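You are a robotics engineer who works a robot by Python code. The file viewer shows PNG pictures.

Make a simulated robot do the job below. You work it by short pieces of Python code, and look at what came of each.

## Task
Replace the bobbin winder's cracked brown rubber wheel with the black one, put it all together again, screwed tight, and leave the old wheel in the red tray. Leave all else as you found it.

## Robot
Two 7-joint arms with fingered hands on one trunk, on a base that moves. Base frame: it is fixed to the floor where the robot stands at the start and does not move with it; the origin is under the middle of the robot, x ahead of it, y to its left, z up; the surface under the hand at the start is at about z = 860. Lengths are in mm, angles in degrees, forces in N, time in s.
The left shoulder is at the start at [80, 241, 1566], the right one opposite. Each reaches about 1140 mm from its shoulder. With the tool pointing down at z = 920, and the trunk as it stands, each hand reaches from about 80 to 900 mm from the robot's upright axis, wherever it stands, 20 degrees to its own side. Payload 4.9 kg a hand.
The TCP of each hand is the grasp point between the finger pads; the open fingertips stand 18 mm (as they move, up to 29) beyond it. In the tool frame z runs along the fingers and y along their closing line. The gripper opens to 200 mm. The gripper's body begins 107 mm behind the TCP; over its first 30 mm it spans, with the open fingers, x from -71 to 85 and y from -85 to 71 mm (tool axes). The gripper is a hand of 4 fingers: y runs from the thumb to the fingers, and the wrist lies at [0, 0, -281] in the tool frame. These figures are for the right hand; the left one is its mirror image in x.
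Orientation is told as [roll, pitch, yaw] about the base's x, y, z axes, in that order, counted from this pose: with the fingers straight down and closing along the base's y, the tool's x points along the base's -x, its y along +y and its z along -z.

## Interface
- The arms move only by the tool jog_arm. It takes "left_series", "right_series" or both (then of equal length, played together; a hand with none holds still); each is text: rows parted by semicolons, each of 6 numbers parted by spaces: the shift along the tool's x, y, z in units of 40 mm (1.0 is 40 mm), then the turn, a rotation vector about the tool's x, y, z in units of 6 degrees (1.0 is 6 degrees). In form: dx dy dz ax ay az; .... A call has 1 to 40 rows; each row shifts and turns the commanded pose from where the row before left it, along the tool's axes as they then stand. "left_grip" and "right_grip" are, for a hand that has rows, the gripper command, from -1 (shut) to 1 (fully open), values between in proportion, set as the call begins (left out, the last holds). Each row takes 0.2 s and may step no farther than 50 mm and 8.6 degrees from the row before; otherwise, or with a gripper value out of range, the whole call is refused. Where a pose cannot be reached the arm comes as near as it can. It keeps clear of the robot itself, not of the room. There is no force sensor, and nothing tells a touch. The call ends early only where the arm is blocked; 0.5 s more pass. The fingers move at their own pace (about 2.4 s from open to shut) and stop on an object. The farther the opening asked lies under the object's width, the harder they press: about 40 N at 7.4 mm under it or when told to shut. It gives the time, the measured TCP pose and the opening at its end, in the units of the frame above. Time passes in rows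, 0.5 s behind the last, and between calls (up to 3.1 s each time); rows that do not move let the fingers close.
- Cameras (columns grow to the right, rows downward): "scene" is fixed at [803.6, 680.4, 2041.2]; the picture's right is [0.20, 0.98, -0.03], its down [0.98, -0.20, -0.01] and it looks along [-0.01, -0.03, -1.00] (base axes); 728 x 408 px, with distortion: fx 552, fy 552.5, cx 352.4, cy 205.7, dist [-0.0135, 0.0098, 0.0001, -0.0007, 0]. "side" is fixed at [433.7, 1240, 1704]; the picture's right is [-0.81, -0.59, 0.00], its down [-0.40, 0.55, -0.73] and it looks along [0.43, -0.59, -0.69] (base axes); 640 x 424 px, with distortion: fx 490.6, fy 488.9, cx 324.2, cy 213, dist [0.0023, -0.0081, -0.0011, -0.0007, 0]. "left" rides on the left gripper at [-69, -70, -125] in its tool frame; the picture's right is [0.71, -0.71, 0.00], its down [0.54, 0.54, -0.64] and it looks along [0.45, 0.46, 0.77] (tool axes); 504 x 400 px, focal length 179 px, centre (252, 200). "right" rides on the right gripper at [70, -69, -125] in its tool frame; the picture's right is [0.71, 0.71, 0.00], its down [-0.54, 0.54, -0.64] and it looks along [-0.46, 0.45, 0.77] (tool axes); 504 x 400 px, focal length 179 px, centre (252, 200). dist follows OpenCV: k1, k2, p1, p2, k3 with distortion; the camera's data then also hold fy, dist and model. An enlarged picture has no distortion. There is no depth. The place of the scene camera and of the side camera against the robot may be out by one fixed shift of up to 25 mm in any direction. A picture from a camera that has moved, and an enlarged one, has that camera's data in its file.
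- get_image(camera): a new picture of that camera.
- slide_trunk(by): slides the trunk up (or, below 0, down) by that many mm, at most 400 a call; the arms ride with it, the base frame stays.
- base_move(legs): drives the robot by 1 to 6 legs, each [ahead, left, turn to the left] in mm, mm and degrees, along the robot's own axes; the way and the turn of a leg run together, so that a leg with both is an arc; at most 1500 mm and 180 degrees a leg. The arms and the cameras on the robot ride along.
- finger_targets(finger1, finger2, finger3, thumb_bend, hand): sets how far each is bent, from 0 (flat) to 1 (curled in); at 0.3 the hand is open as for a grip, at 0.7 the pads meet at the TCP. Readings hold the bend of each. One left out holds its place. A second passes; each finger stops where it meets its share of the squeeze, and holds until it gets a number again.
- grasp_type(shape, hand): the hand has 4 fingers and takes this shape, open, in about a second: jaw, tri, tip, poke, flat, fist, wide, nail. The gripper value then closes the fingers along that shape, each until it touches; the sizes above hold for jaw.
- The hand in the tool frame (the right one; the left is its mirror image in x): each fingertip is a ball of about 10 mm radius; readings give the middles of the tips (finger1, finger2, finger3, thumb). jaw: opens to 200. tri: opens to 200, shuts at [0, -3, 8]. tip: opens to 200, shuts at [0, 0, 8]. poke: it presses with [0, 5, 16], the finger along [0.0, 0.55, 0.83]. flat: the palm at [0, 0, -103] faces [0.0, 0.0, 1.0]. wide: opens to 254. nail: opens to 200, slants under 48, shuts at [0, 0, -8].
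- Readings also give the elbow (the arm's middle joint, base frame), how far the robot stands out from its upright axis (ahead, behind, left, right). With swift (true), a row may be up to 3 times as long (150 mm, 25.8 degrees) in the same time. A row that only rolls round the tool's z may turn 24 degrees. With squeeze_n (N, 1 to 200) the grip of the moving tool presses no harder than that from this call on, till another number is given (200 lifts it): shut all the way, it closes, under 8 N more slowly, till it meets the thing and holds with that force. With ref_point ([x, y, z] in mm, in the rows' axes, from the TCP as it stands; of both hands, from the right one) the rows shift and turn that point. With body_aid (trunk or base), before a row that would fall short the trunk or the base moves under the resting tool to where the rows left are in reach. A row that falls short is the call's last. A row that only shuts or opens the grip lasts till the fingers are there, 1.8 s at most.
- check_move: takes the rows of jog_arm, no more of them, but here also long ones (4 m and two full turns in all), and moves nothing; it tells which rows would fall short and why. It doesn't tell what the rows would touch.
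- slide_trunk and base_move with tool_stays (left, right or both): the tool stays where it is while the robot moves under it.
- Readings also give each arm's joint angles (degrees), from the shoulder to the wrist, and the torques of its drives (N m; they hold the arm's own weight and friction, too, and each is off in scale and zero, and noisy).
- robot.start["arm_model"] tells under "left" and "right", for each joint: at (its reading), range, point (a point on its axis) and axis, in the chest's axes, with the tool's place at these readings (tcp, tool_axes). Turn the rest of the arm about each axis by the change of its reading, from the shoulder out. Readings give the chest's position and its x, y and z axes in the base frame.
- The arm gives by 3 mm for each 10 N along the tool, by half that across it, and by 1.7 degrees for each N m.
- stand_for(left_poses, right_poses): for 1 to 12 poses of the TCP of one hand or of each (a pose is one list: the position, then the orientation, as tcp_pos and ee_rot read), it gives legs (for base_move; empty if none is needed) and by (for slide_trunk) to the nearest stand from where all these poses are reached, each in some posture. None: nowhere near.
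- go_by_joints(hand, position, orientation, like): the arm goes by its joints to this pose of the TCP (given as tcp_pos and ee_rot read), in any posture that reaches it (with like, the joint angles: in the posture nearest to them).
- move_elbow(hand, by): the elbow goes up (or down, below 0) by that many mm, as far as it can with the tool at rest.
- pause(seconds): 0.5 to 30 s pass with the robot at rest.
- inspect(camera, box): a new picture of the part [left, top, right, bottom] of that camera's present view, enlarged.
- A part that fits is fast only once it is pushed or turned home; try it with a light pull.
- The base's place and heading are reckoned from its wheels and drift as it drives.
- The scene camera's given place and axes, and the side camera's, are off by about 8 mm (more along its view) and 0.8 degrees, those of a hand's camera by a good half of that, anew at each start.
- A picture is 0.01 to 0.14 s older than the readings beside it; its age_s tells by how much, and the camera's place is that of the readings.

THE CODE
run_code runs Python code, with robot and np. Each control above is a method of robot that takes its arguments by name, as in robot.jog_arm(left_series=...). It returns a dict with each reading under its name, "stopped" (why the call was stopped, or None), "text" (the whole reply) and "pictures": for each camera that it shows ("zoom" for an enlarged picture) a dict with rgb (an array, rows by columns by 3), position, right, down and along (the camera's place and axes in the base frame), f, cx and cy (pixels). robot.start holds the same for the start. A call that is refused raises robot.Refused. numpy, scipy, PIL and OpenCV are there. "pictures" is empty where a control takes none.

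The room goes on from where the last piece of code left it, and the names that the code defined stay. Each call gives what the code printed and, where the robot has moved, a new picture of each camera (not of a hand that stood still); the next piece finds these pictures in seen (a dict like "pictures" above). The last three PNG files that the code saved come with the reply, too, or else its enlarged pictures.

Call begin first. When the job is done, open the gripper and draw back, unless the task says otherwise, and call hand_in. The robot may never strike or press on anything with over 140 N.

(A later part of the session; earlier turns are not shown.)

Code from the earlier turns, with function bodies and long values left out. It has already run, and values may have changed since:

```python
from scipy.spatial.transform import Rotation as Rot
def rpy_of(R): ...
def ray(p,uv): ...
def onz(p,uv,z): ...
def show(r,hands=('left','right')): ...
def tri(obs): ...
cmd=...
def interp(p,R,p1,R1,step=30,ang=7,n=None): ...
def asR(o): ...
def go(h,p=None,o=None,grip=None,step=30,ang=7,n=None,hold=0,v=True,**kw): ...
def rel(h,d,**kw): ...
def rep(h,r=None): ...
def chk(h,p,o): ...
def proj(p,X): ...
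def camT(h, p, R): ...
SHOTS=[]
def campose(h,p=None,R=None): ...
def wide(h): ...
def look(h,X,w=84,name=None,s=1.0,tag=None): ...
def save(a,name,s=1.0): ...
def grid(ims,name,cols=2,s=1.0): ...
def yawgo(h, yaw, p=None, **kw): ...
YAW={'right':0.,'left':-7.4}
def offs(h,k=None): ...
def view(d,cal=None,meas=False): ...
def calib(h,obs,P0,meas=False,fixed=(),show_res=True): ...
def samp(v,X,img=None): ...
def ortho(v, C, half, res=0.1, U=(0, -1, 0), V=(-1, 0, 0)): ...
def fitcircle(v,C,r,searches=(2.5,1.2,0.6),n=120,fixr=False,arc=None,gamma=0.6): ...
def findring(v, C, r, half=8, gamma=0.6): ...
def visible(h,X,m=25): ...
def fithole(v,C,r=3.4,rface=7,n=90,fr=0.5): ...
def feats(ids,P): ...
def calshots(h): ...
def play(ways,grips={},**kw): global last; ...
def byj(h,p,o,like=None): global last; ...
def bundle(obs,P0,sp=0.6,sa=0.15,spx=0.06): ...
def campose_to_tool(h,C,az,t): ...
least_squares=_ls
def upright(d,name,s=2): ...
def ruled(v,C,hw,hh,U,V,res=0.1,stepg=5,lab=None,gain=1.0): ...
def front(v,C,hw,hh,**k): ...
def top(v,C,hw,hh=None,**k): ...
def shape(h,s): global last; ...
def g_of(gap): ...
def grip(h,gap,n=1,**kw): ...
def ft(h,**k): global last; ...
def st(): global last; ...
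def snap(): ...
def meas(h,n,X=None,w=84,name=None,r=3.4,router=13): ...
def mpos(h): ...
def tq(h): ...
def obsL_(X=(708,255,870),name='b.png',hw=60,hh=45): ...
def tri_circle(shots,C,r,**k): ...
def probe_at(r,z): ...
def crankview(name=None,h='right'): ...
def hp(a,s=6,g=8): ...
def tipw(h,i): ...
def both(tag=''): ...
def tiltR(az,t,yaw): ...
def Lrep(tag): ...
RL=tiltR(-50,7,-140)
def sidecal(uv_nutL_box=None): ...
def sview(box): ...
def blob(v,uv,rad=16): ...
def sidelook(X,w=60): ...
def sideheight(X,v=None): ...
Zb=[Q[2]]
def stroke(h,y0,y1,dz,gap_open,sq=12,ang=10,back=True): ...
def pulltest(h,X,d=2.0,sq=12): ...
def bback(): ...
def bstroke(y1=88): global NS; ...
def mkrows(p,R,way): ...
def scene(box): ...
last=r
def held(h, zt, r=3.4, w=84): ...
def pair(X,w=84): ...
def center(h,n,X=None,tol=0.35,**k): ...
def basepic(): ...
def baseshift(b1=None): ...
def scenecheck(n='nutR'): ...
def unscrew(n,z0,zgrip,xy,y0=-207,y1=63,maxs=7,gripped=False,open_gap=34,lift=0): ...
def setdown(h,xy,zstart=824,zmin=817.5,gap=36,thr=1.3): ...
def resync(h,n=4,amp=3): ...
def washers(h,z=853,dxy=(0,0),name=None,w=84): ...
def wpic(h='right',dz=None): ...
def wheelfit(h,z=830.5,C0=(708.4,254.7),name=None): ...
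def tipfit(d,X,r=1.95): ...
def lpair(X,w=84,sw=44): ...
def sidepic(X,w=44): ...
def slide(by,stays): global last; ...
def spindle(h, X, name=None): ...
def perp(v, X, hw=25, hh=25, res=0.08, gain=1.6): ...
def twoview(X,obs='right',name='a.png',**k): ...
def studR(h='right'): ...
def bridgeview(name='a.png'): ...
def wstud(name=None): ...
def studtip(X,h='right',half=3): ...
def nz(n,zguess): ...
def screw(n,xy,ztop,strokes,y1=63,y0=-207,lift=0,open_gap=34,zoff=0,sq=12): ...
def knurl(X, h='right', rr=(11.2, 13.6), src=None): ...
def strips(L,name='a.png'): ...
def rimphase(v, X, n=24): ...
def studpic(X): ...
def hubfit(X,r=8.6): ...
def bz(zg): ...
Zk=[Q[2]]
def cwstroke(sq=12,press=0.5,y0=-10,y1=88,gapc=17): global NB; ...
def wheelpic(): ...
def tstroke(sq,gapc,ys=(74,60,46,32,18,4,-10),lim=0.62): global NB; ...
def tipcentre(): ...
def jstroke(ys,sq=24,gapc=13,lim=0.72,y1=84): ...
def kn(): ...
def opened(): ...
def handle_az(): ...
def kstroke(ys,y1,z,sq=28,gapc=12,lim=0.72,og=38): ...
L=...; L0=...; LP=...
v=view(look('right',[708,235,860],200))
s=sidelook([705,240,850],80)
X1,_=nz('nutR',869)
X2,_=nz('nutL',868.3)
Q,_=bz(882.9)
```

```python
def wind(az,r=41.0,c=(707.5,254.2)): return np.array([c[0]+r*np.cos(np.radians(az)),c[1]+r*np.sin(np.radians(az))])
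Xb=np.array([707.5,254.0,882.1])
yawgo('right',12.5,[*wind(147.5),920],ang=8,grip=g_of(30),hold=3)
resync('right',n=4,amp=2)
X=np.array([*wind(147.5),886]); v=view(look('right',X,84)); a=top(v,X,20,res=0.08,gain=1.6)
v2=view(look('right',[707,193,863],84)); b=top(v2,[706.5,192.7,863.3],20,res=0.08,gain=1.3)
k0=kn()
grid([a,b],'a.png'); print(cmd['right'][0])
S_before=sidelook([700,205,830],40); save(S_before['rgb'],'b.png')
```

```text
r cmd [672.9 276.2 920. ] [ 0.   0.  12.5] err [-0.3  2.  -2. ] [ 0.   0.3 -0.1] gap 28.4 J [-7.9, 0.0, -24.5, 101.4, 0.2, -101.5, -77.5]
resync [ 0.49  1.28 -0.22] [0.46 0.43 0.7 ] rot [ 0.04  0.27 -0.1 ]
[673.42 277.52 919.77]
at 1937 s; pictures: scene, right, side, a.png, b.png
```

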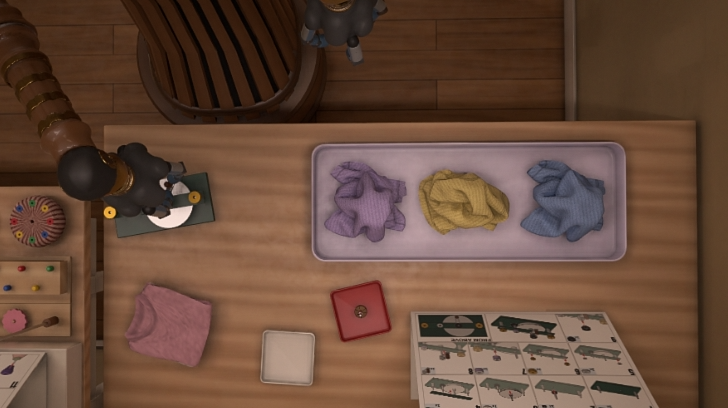

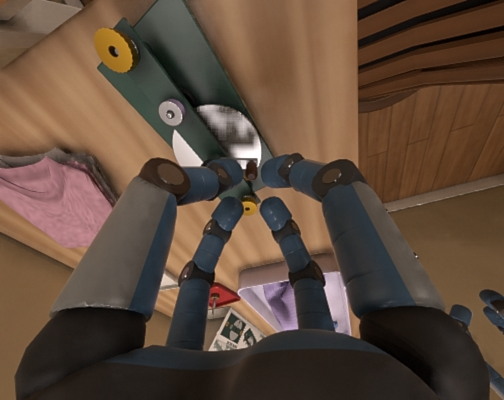

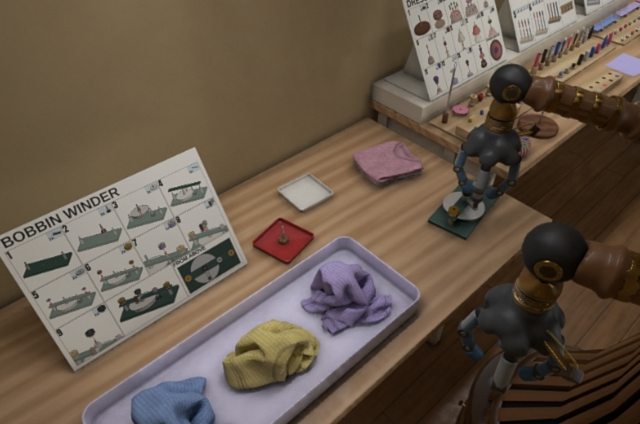

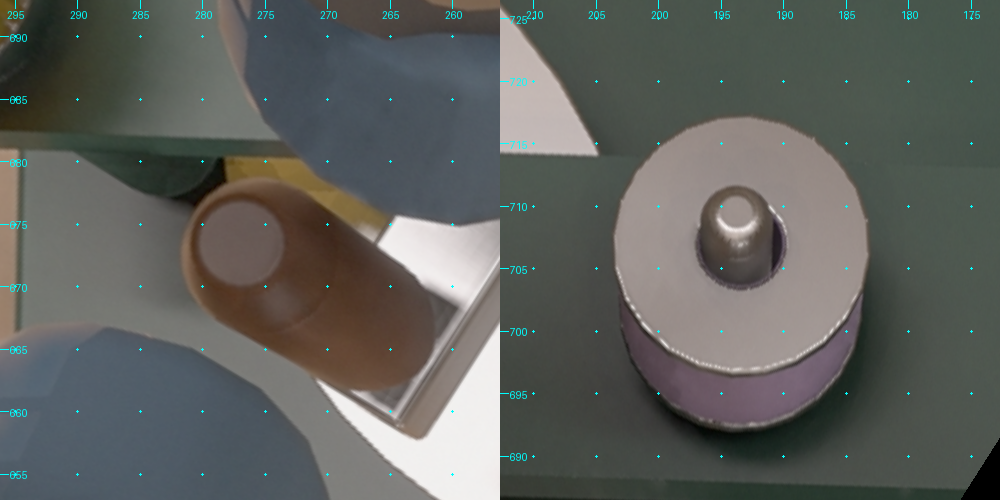

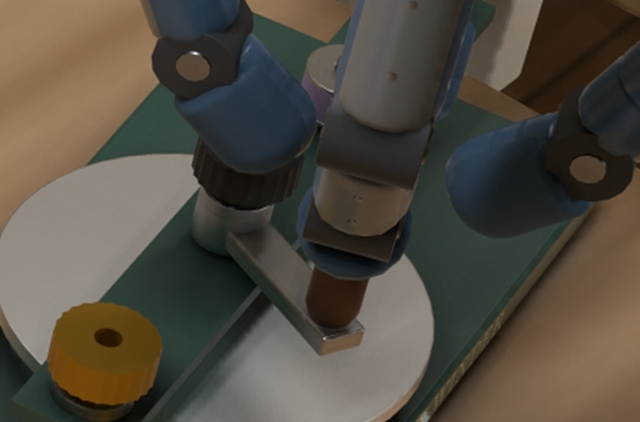

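```python
go('right',grip=g_of(21),v=False,hold=2)
t0=np.array(tq('right'))
go('right',[673.5,277.0,897],step=6,v=False)
go('right',[673.5,277.0,887.5],step=3); print((np.array(tq('right'))-t0).round(1))
c=(707.6,254.6); ims=[]
for az in (154,162,170,178,185):
    yawgo('right',az-135,[*wind(az,40.8,c),887.5],ang=4,v=False)
    print(az,(mpos('right')-cmd['right'][0]).round(1),(np.array(tq('right'))-t0).round(1))
yawgo('right',46,[*wind(181,40.8,c),887.5],ang=4,v=False)
rel('right',[0,0,35],step=6,v=False)
yawgo('right',45,[708.4,254.7,960],ang=8,grip=g_of(110),hold=3)
v=view(look('right',[708,235,860],200)); save(top(v,[708,235,866],110,res=0.25,stepg=20,gain=1.4),'a.png')
yawgo('right',12.5,[673.4,277.5,919.8],ang=8,v=False,step=15) if False else None
v2=view(look('right',[707,193,863],84)); b2=top(v2,[706.5,192.7,863.3],20,res=0.08,gain=1.3)
k1=kn(); grid([b,b2],'b.png')
```

```text
r cmd [673.5 277.  887.5] [ 0.   0.  12.5] err [-1.2 -1.2  0.4] [ 0.   0.3 -0.1] gap 21.4 J [-7.9, -0.4, -24.2, 97.4, 0.0, -97.2, -77.8]
[ 0.  -0.6  0.4  0.5 -0.   0.   0. ]
154 [-0.  -2.4  0.2] [-0.1 -0.1 -0.2 -0.4  0.  -0.1  0.1]
162 [ 1.2 -0.7 -0.1] [ 0.1 -1.2  0.3 -0.2 -0.2 -0.3  0. ]
170 [ 1.4 -1.8  1.1] [ 0.  -1.3 -0.2 -1.   0.2 -0.5  0. ]
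178 [ 1.9 -1.7  0.1] [-0.4 -3.1 -0.5 -0.5  0.  -1.   0.1]
185 [ 0.7 -0.1  0.2] [-0.7 -3.1 -0.9 -1.1  0.3 -1.3 -0. ]
r cmd [708.4 254.7 960. ] [ 0.  0. 45.] err [ 0.3 -0.8  0.3] [-0.1  0.3  0.4] gap 108.4 J [-7.5, 4.2, -21.7, 102.8, 1.6, -106.9, -113.1]
at 1948 s; pictures: scene, right, side, a.png, b.png
```

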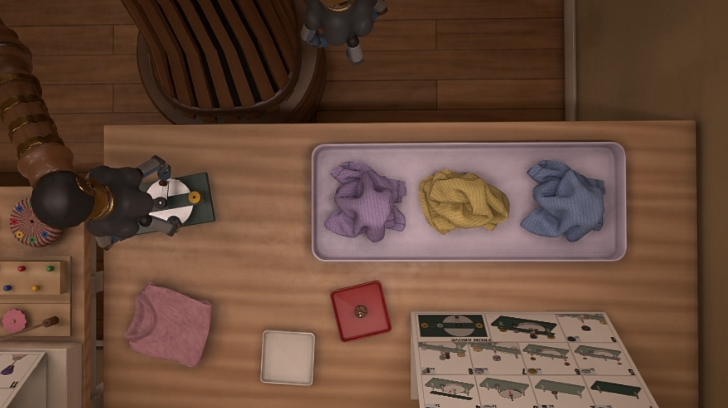

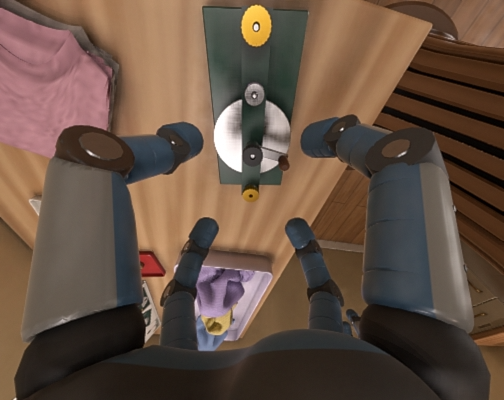

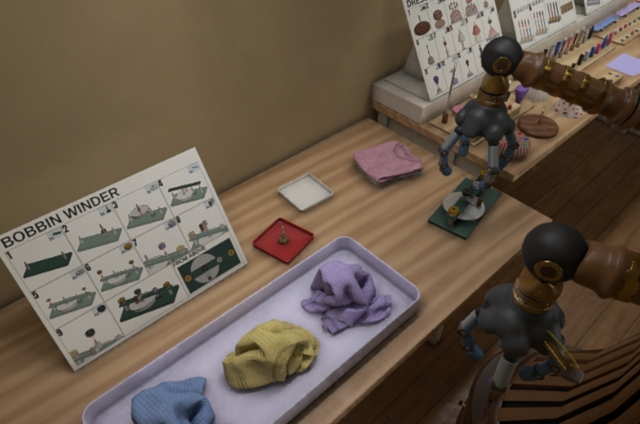

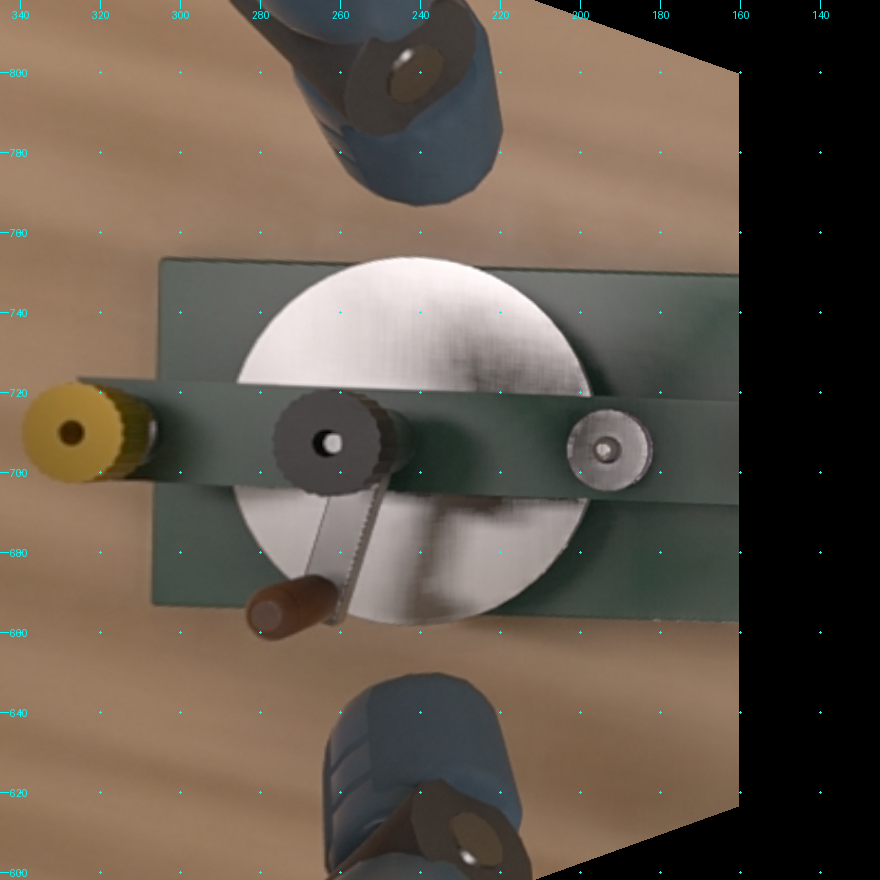

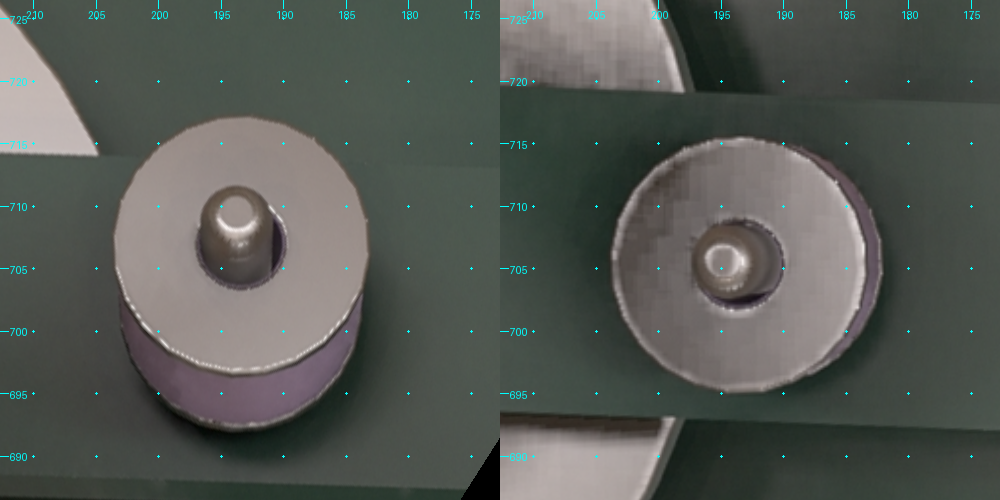

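```python
go('right',grip=g_of(36),v=False,hold=3)
yawgo('right',32,[707.6,254.4,905],ang=8,v=False,step=15)
go('right',[707.6,254.4,893],step=4,v=False)
resync('right',n=4,amp=2)
Xb=np.array([707.6,254.4,882.1])
vv=view(look('right',Xb,84)); f=fithole(vv,findring(vv,Xb,12.4,half=4),3.3); print(f['C'],cmd['right'][0])
go('right',[*f['C'][:2],886.0],step=3)
Xb=f['C'].copy()
a=wheelpic()
go('right',grip=g_of(17),v=False,hold=3,squeeze_n=10); c,T=tipcentre(); print(c)
T7=[]; L=[kn()]
for y in range(29,1,-3):
    yawgo('right',y,ang=3,v=False); T7.append(tq('right')[6]); L.append(kn())
print(T7,np.mean(T7[2:]))
b=wheelpic()
strips(L); grid([a,b],'b.png')
```

```text
resync [ 0.12 -0.89  0.06] [0.79 0.46 0.56] rot [-0.07  0.31  0.3 ]
[707.62 253.44 882.1 ] [707.73 253.5  893.08]
r cmd [707.6 253.4 886. ] [ 0.  0. 32.] err [-0.   1.9 -1.7] [-0.1  0.3  0.3] gap 35.7 J [-8.0, 3.0, -21.2, 93.6, 1.2, -96.6, -100.4]
[-1.75  0.    0.  ]
[0.25, 0.32, 0.2, 0.3, 0.23, 0.27, 0.23, 0.24, 0.24, 0.24] 0.24375
at 1964 s; pictures: scene, right, side, a.png, b.png
```

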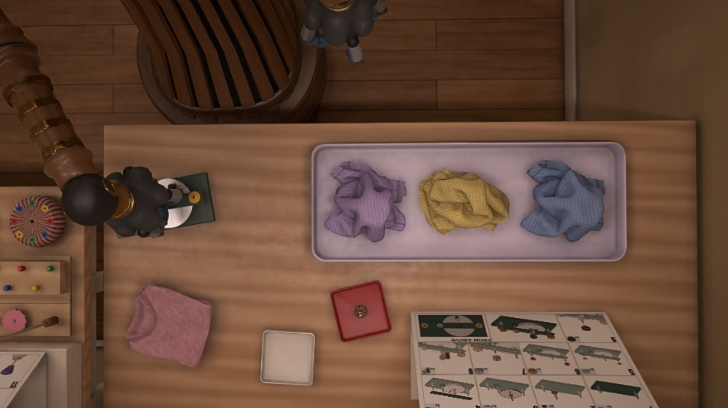

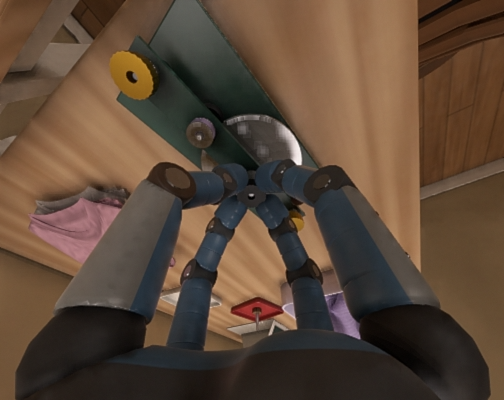

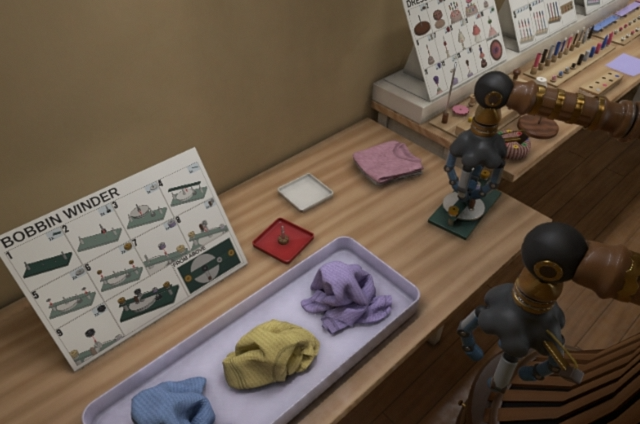

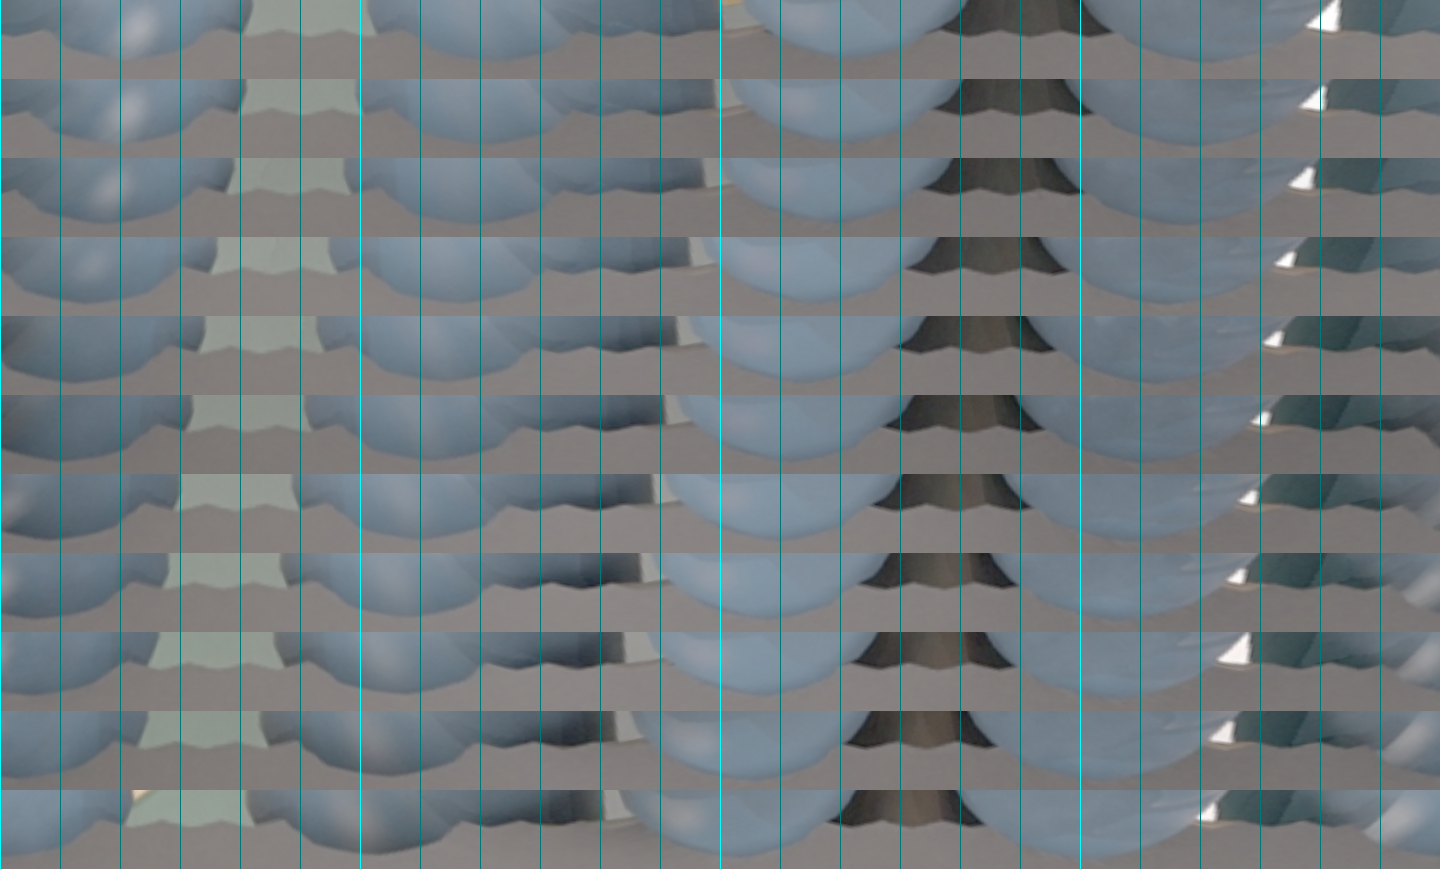

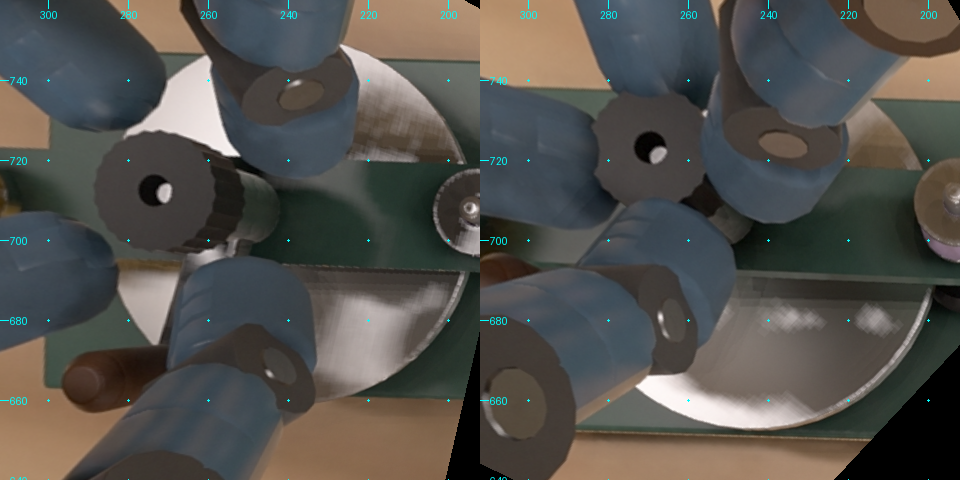

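```python
go('right',grip=g_of(36),v=False,hold=3); assert opened()
yawgo('right',-10,ang=4,v=False); B=[]
for y in (-7,-4,-1,2):
    yawgo('right',y,ang=3,v=False); B.append(tq('right')[6])
print('baseline',B); b0=np.mean(B[1:])
vv=view(look('right',Xb,84)); f=fithole(vv,findring(vv,Xb,12.4,half=4),3.3); print(f['C'],cmd['right'][0])
go('right',[*f['C'][:2],886.5],v=False)
go('right',grip=g_of(17),v=False,hold=3,squeeze_n=10); c,T=tipcentre(); print(c)
T7=[]; L=[kn()]; ims=[]
for y in range(6,52,4):
    yawgo('right',y,ang=4,v=False); T7.append(tq('right')[6]); L.append(kn())
    if len(T7)>1 and b0-np.mean(T7[-2:])>0.1: print('drag'); break
print(T7)
go('right',grip=g_of(36),v=False,hold=3); assert opened()
rel('right',[0,0,35],step=6,v=False)
yawgo('right',45,[708.4,254.7,960],ang=8,grip=g_of(110),hold=3)
v=view(look('right',[708,235,860],200)); save(top(v,[708,235,866],110,res=0.25,stepg=20,gain=1.4),'b.png')
strips(L)
v2=view(look('right',[707,193,863],84)); b3=top(v2,[706.5,192.7,863.3],20,res=0.08,gain=1.3); grid([b2,b3],'c.png')
```

```text
baseline [0.26, 0.3, 0.32, 0.36]
[708.34 253.38 882.1 ] [707.62 253.44 886.  ]
[ 0.2  -0.15  0.  ]
[0.27, 0.28, 0.29, 0.32, 0.28, 0.31, 0.32, 0.25, 0.29, 0.27, 0.36, 0.31]
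r cmd [708.4 254.7 960. ] [ 0.  0. 45.] err [0.6 1.1 1.2] [-0.1 -0.  -0. ] gap 110.6 J [-8.2, 4.1, -21.3, 102.9, 1.4, -106.8, -112.5]
at 1985 s; pictures: scene, right, side, b.png, a.png, c.png
```

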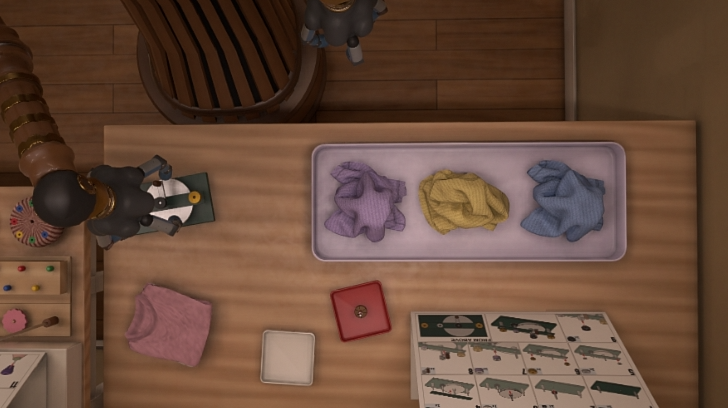

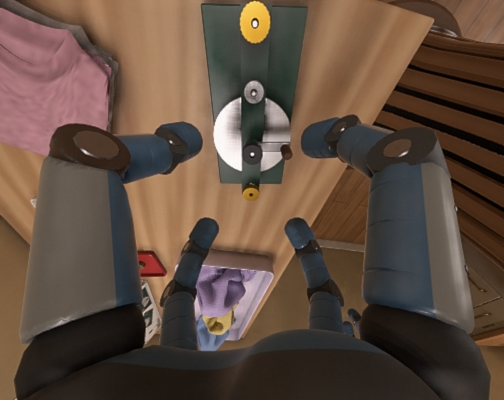

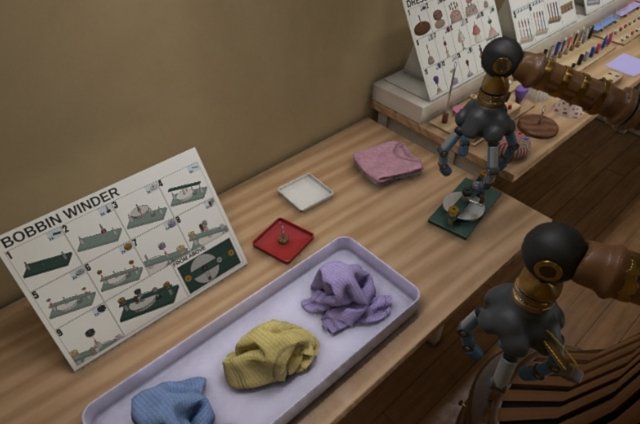

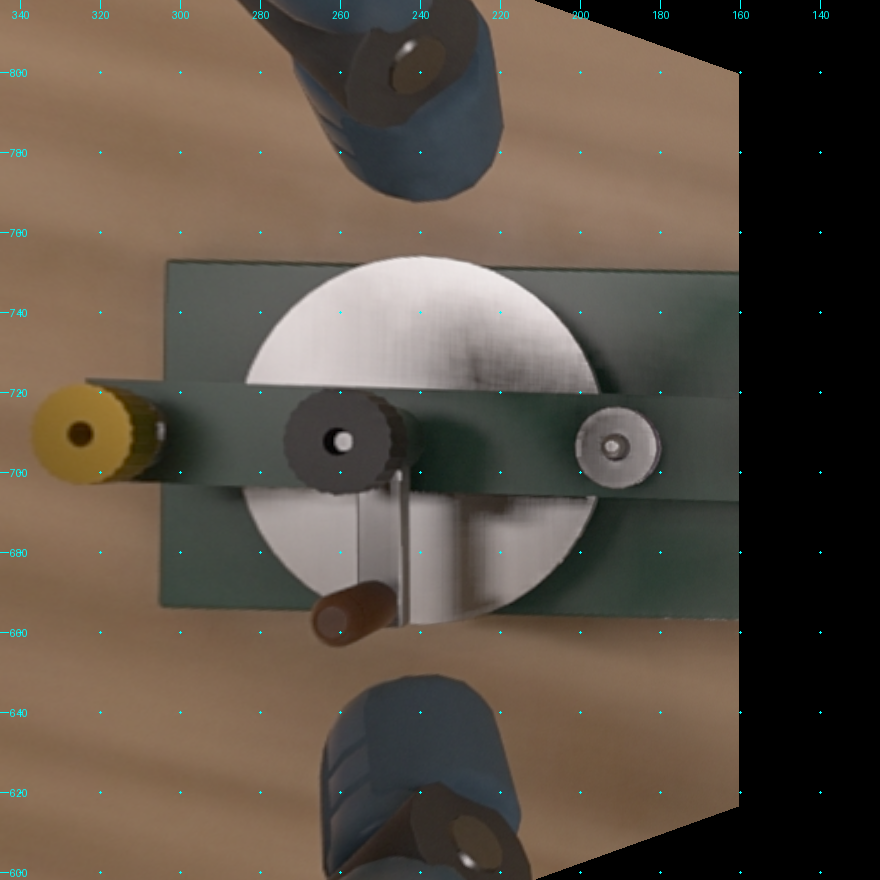

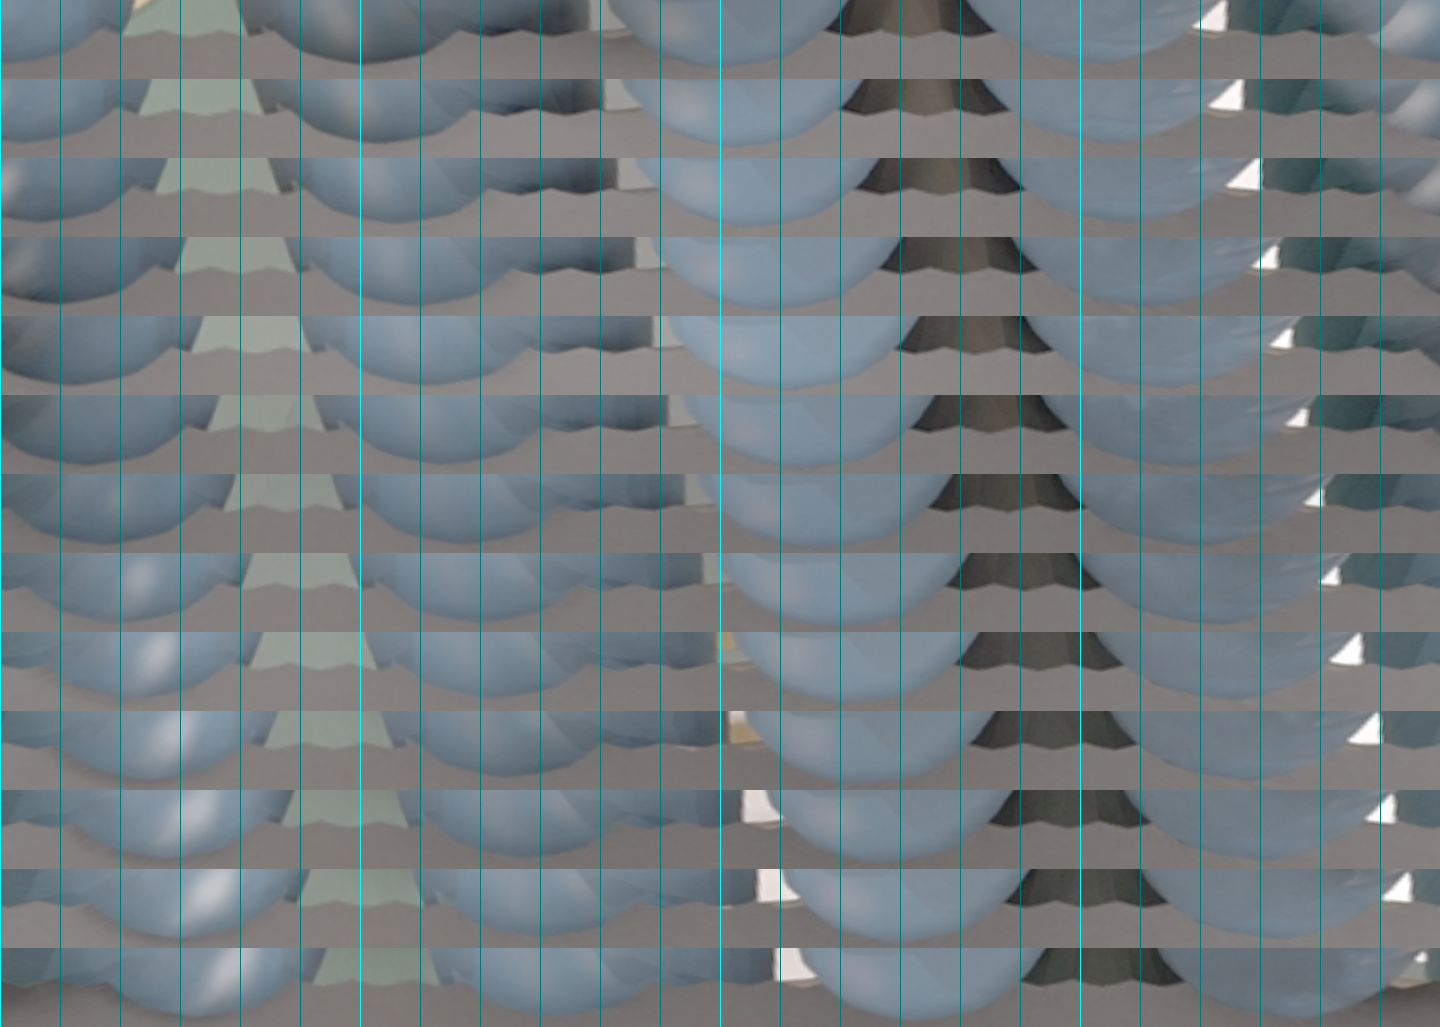

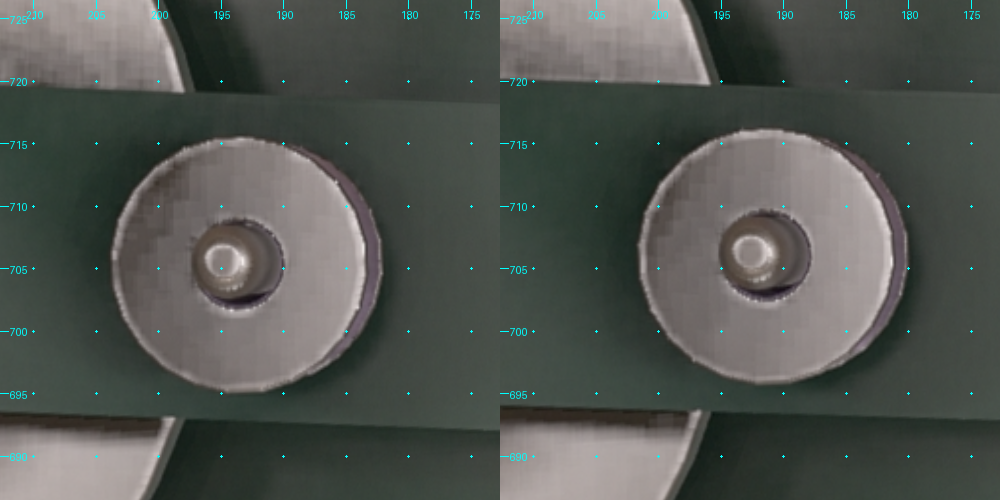

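```python
print('loosening heights',np.round(Zb,2))
print('tightening heights',np.round(Zk,2))
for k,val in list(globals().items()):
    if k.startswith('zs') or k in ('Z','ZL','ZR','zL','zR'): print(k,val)
Q,v=bz(882.9); print(Q)
print(len(SHOTS))
```

```text
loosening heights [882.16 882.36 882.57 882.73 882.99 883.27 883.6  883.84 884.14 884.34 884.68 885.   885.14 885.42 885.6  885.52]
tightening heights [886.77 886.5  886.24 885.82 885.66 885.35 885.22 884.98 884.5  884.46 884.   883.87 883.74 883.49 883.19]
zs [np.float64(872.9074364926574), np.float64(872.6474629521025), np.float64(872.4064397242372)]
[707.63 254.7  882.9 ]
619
at 1985 s; pictures: 2494_zoom.png
```

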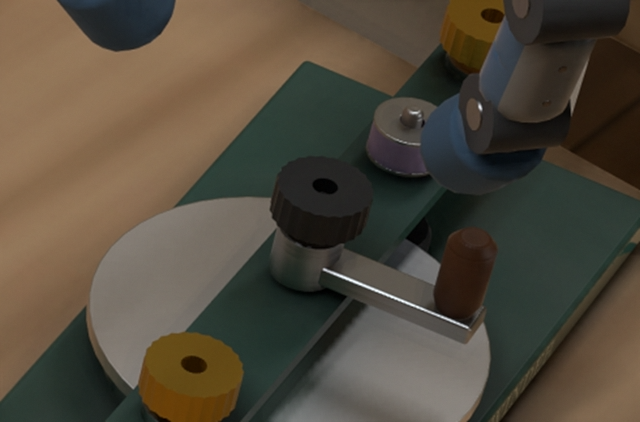

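```python
G0={'nutR':np.array([705.3,141,868.5]),'nutL':np.array([710,324.5,868.5]),'black':np.array([707.8,254.5,882.2])}
OBS=[]
def shots3():
    o={}
    for n,X in G0.items():
        v=view(look('right',X,84)); C=findring(v,X,12.4,half=4); f=fitcircle(v,C,12.4,searches=(0.9,0.6)); g=fithole(v,C,3.35)
        ok=g is not None and abs(g['r']-3.35)<0.25 and np.linalg.norm(g['C']-C)<1
        if ok: o[n]=(v['position'].copy(),g['C'].copy())
        print(YAW['right'],n,g and (g['C'].round(2),round(g['r'],2),round(g['mad'],2)),ok)
    OBS.append(o)
go('right',grip=1,v=False,hold=4)
for yaw,p in ((45,[705,250,975]),(0,[700,250,975]),(-45,[705,250,975]),(-135,[705,240,975]),(-200,[705,250,975])):
    yawgo('right',yaw,p,ang=8,v=False); shots3()
yawgo('right',45,[705,250,975],ang=16,v=False)
```

```text
45 nutR (array([705.46, 140.26, 868.5 ]), np.float64(3.36), 0.02) True
45 nutL (array([709.36, 322.93, 868.5 ]), np.float64(3.35), 0.01) True
45 black (array([707.62, 252.91, 882.2 ]), np.float64(3.39), 0.03) True
0 nutR (array([705.43, 140.77, 868.5 ]), np.float64(3.35), 0.02) True
0 nutL (array([709.94, 324.  , 868.5 ]), np.float64(3.37), 0.0) True
0 black (array([707.82, 253.92, 882.2 ]), np.float64(3.42), 0.04) True
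-45 nutR (array([704.41, 140.55, 868.5 ]), np.float64(3.34), 0.03) True
-45 nutL (array([711.19, 324.13, 868.5 ]), np.float64(3.34), 0.03) True
-45 black (array([708.24, 253.94, 882.2 ]), np.float64(3.39), 0.02) True
-135 nutR (array([705.85, 140.87, 868.5 ]), np.float64(3.38), 0.02) True
-135 nutL (array([710.4 , 324.18, 868.5 ]), np.float64(3.38), 0.02) True
-135 black (array([708.39, 254.12, 882.2 ]), np.float64(3.39), 0.02) True
-200 nutR (array([705.82, 140.61, 868.5 ]), np.float64(3.37), 0.0) True
-200 nutL (array([709.46, 323.8 , 868.5 ]), np.float64(3.28), 0.03) True
-200 black (array([707.96, 253.89, 882.2 ]), np.float64(3.38), 0.02) True
at 2000 s; pictures: scene, right, side, 2513_zoom.png, 2514_zoom.png, 2515_zoom.png
```

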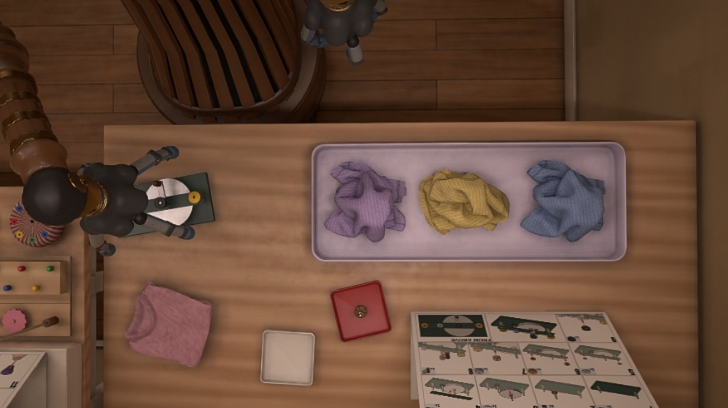

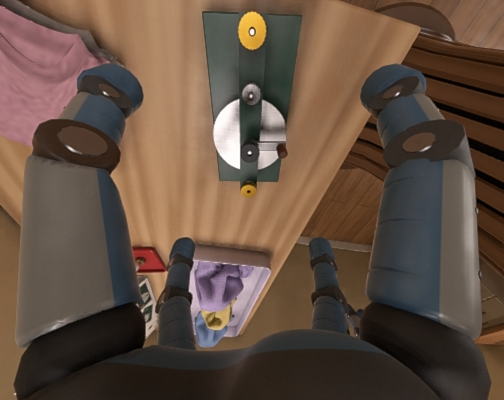

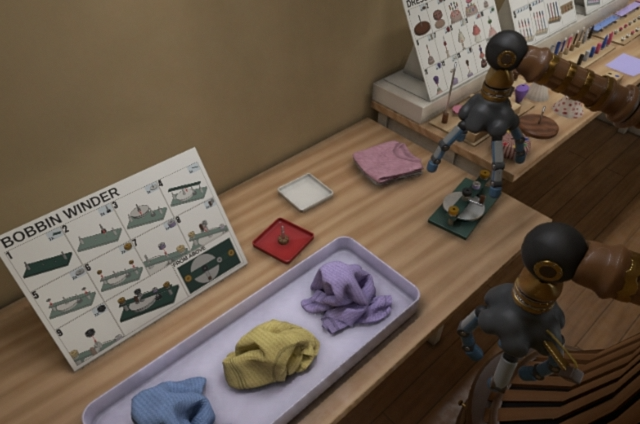

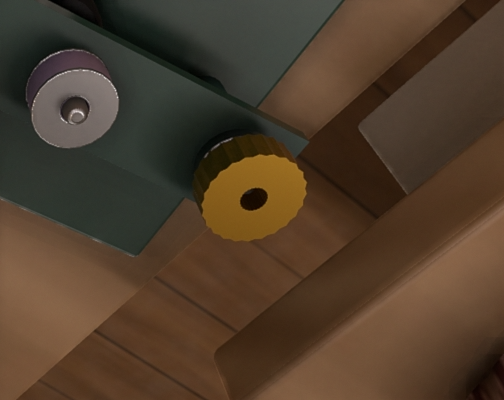

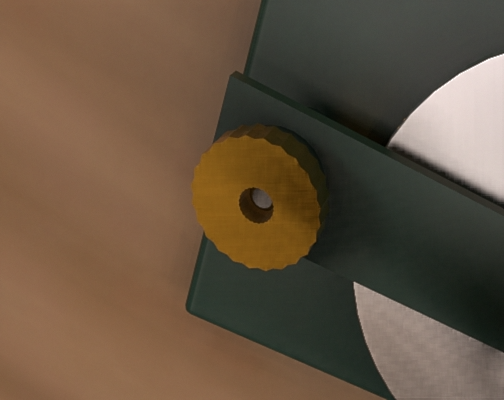

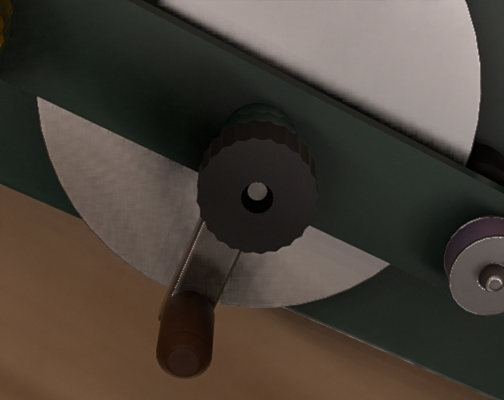

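```python
def solve(OBS):
    OBS=[o for o in OBS if len(o)==3]
    N={'nutR':np.array([0,0,0.]),'nutL':np.array([0,183.5,0.])}
    def res(x):
        B=x[:3]; out=[]
        for k,o in enumerate(OBS):
            t=x[3+4*k:6+4*k]; Rz=Rot.from_euler('z',x[6+4*k],degrees=True).as_matrix()
            for n,(c,p) in o.items():
                W=Rz@(B if n=='black' else N[n])+t; d=p-c; q=c+d*(W[2]-c[2])/d[2]; out+=list((q-W)[:2])
        return np.array(out)
    x0=np.r_[0,113.7,13.4,np.tile([706,141,868.5,-1.2],len(OBS))]
    r=least_squares(res,x0); return r.x[:3].round(2),round(float(np.sqrt(np.mean(r.fun**2))),3),len(OBS)
print('now',solve(OBS))
O0={'nutR':np.array([706.5,141,868.5]),'nutL':np.array([709.5,324.5,868.5]),'black':np.array([708.4,254.7,881.9])}
old={}
for s in SHOTS[9:38]:
    n=s['tag']; X=O0[n]; v=view(s)
    try:
        C=findring(v,X,12.4,half=4); g=fithole(v,C,3.35)
    except Exception as e: continue
    if g is not None and abs(g['r']-3.35)<0.25 and np.linalg.norm(g['C']-C)<1:
        old.setdefault((tuple(np.round(s['cp'],1)),tuple(np.round(s['cR'][0],2))),{})[n]=(v['position'].copy(),g['C'].copy())
print('before',solve(list(old.values())))
```

```text
now (array([ -0.25, 113.34,  13.44]), 0.021, 5)
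before (array([  0.02, 113.68,  13.23]), 0.039, 9)
at 2000 s; pictures: none, as the robot has not moved
```

```python
go('right',[705,250,1030],step=20,v=False)
go('right',[470,190,1050],step=25)
go('left',[440,700,1040],step=25,grip=1,hold=6)
a0=robot.start['pictures']['scene']['rgb']; a1=robot.get_image(camera='scene')['pictures']['scene']['rgb']
b0=robot.start['pictures']['side']['rgb']; b1=robot.get_image(camera='side')['pictures']['side']['rgb']
save(np.vstack([a0,a1]),'a.png'); save(np.vstack([b0,b1]),'b.png')
s=sidelook([705,235,845],80); r=sidelook([1022,619,810],50)
grid([s['rgb'],r['rgb']],'c.png')
print(last['right_finger_gap'],last['left_finger_gap'])
```

```text
r cmd [ 470.  190. 1050.] [ 0.  0. 45.] err [-1.1  0.6 -1.4] [ 0.1  0.1 -0.1] gap 199.6 J [61.0, 53.0, -135.2, 141.8, 34.5, -97.0, -49.4]
l cmd [ 440.  700. 1040.] [   0.   -0. -170.] err [1.4 1.4 0.4] [ 0.  -0.  -0.1] gap 199.0 J [-4.1, -46.7, 31.0, 145.5, 22.7, -102.1, -85.9]
199.6 199.0
at 2012 s; pictures: scene, right, left, side, a.png, b.png, c.png
```

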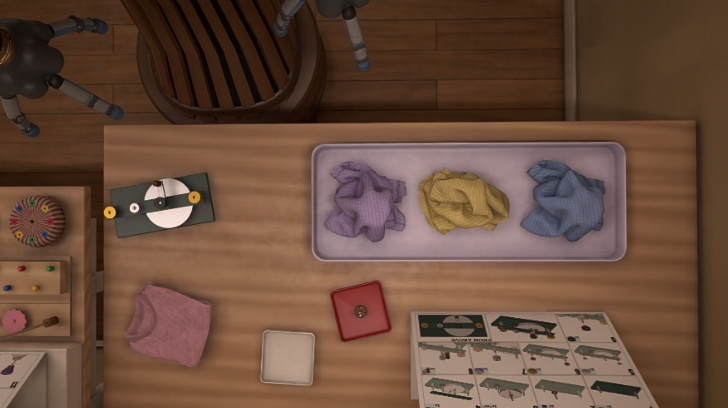

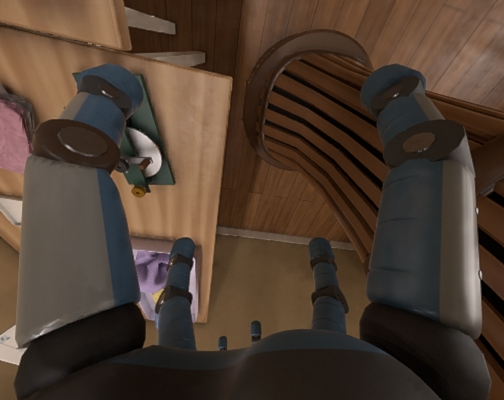

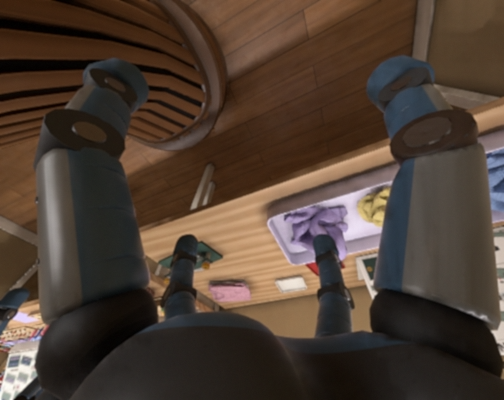

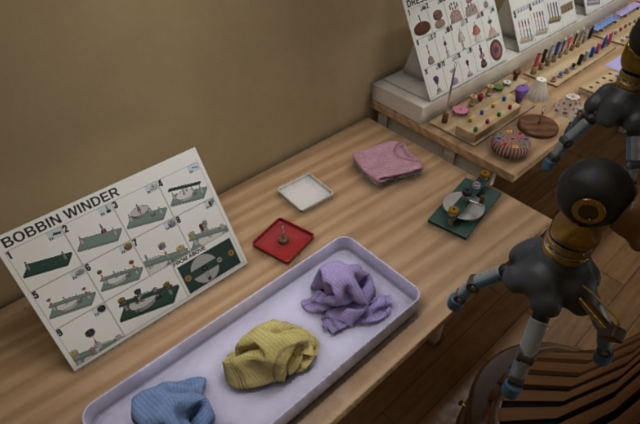

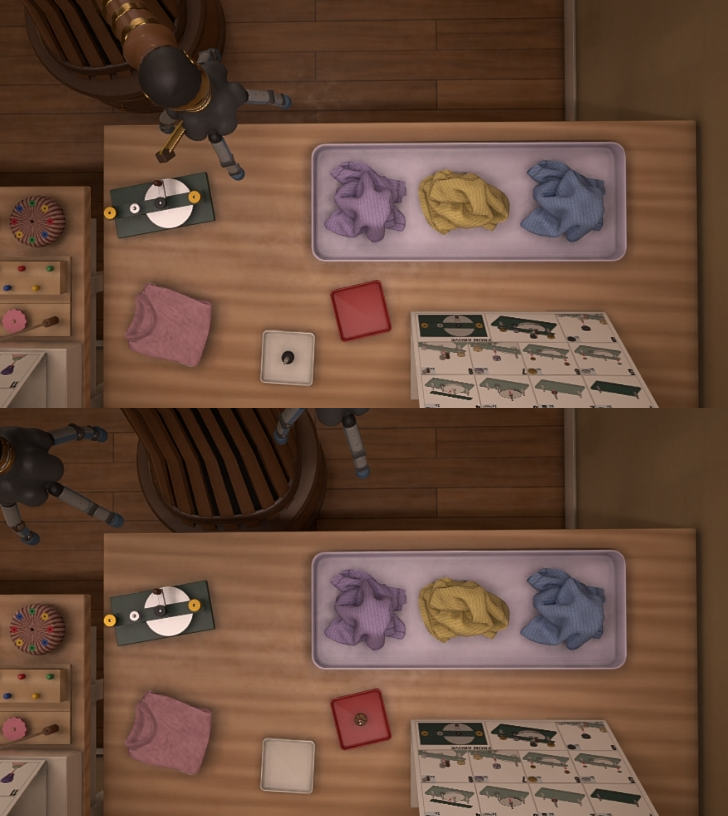

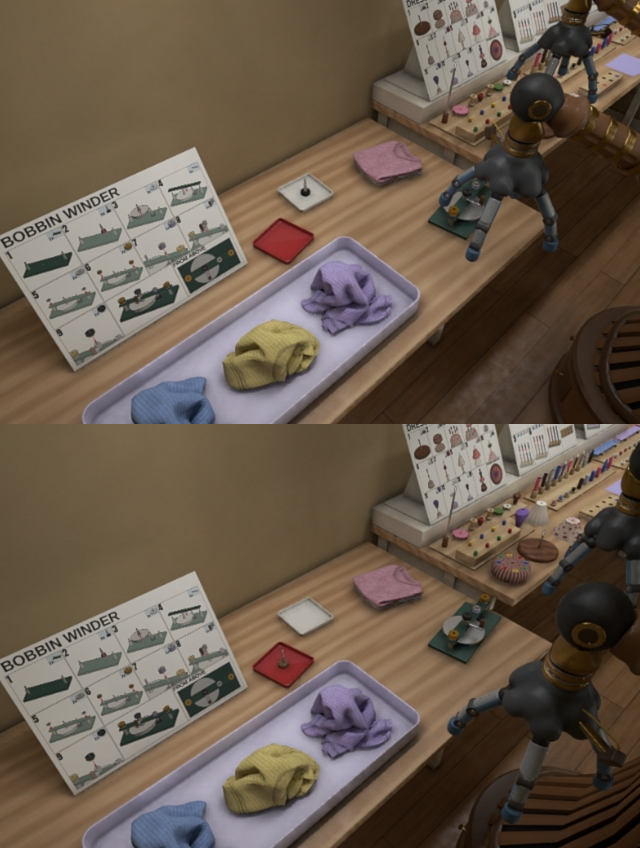

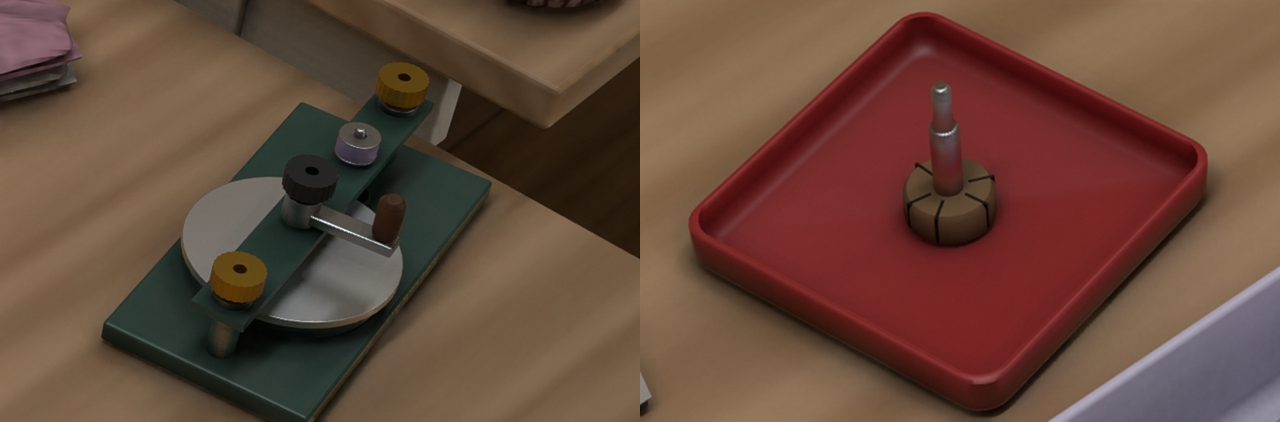

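Request:
hand_in()

```text
Handed in.
```

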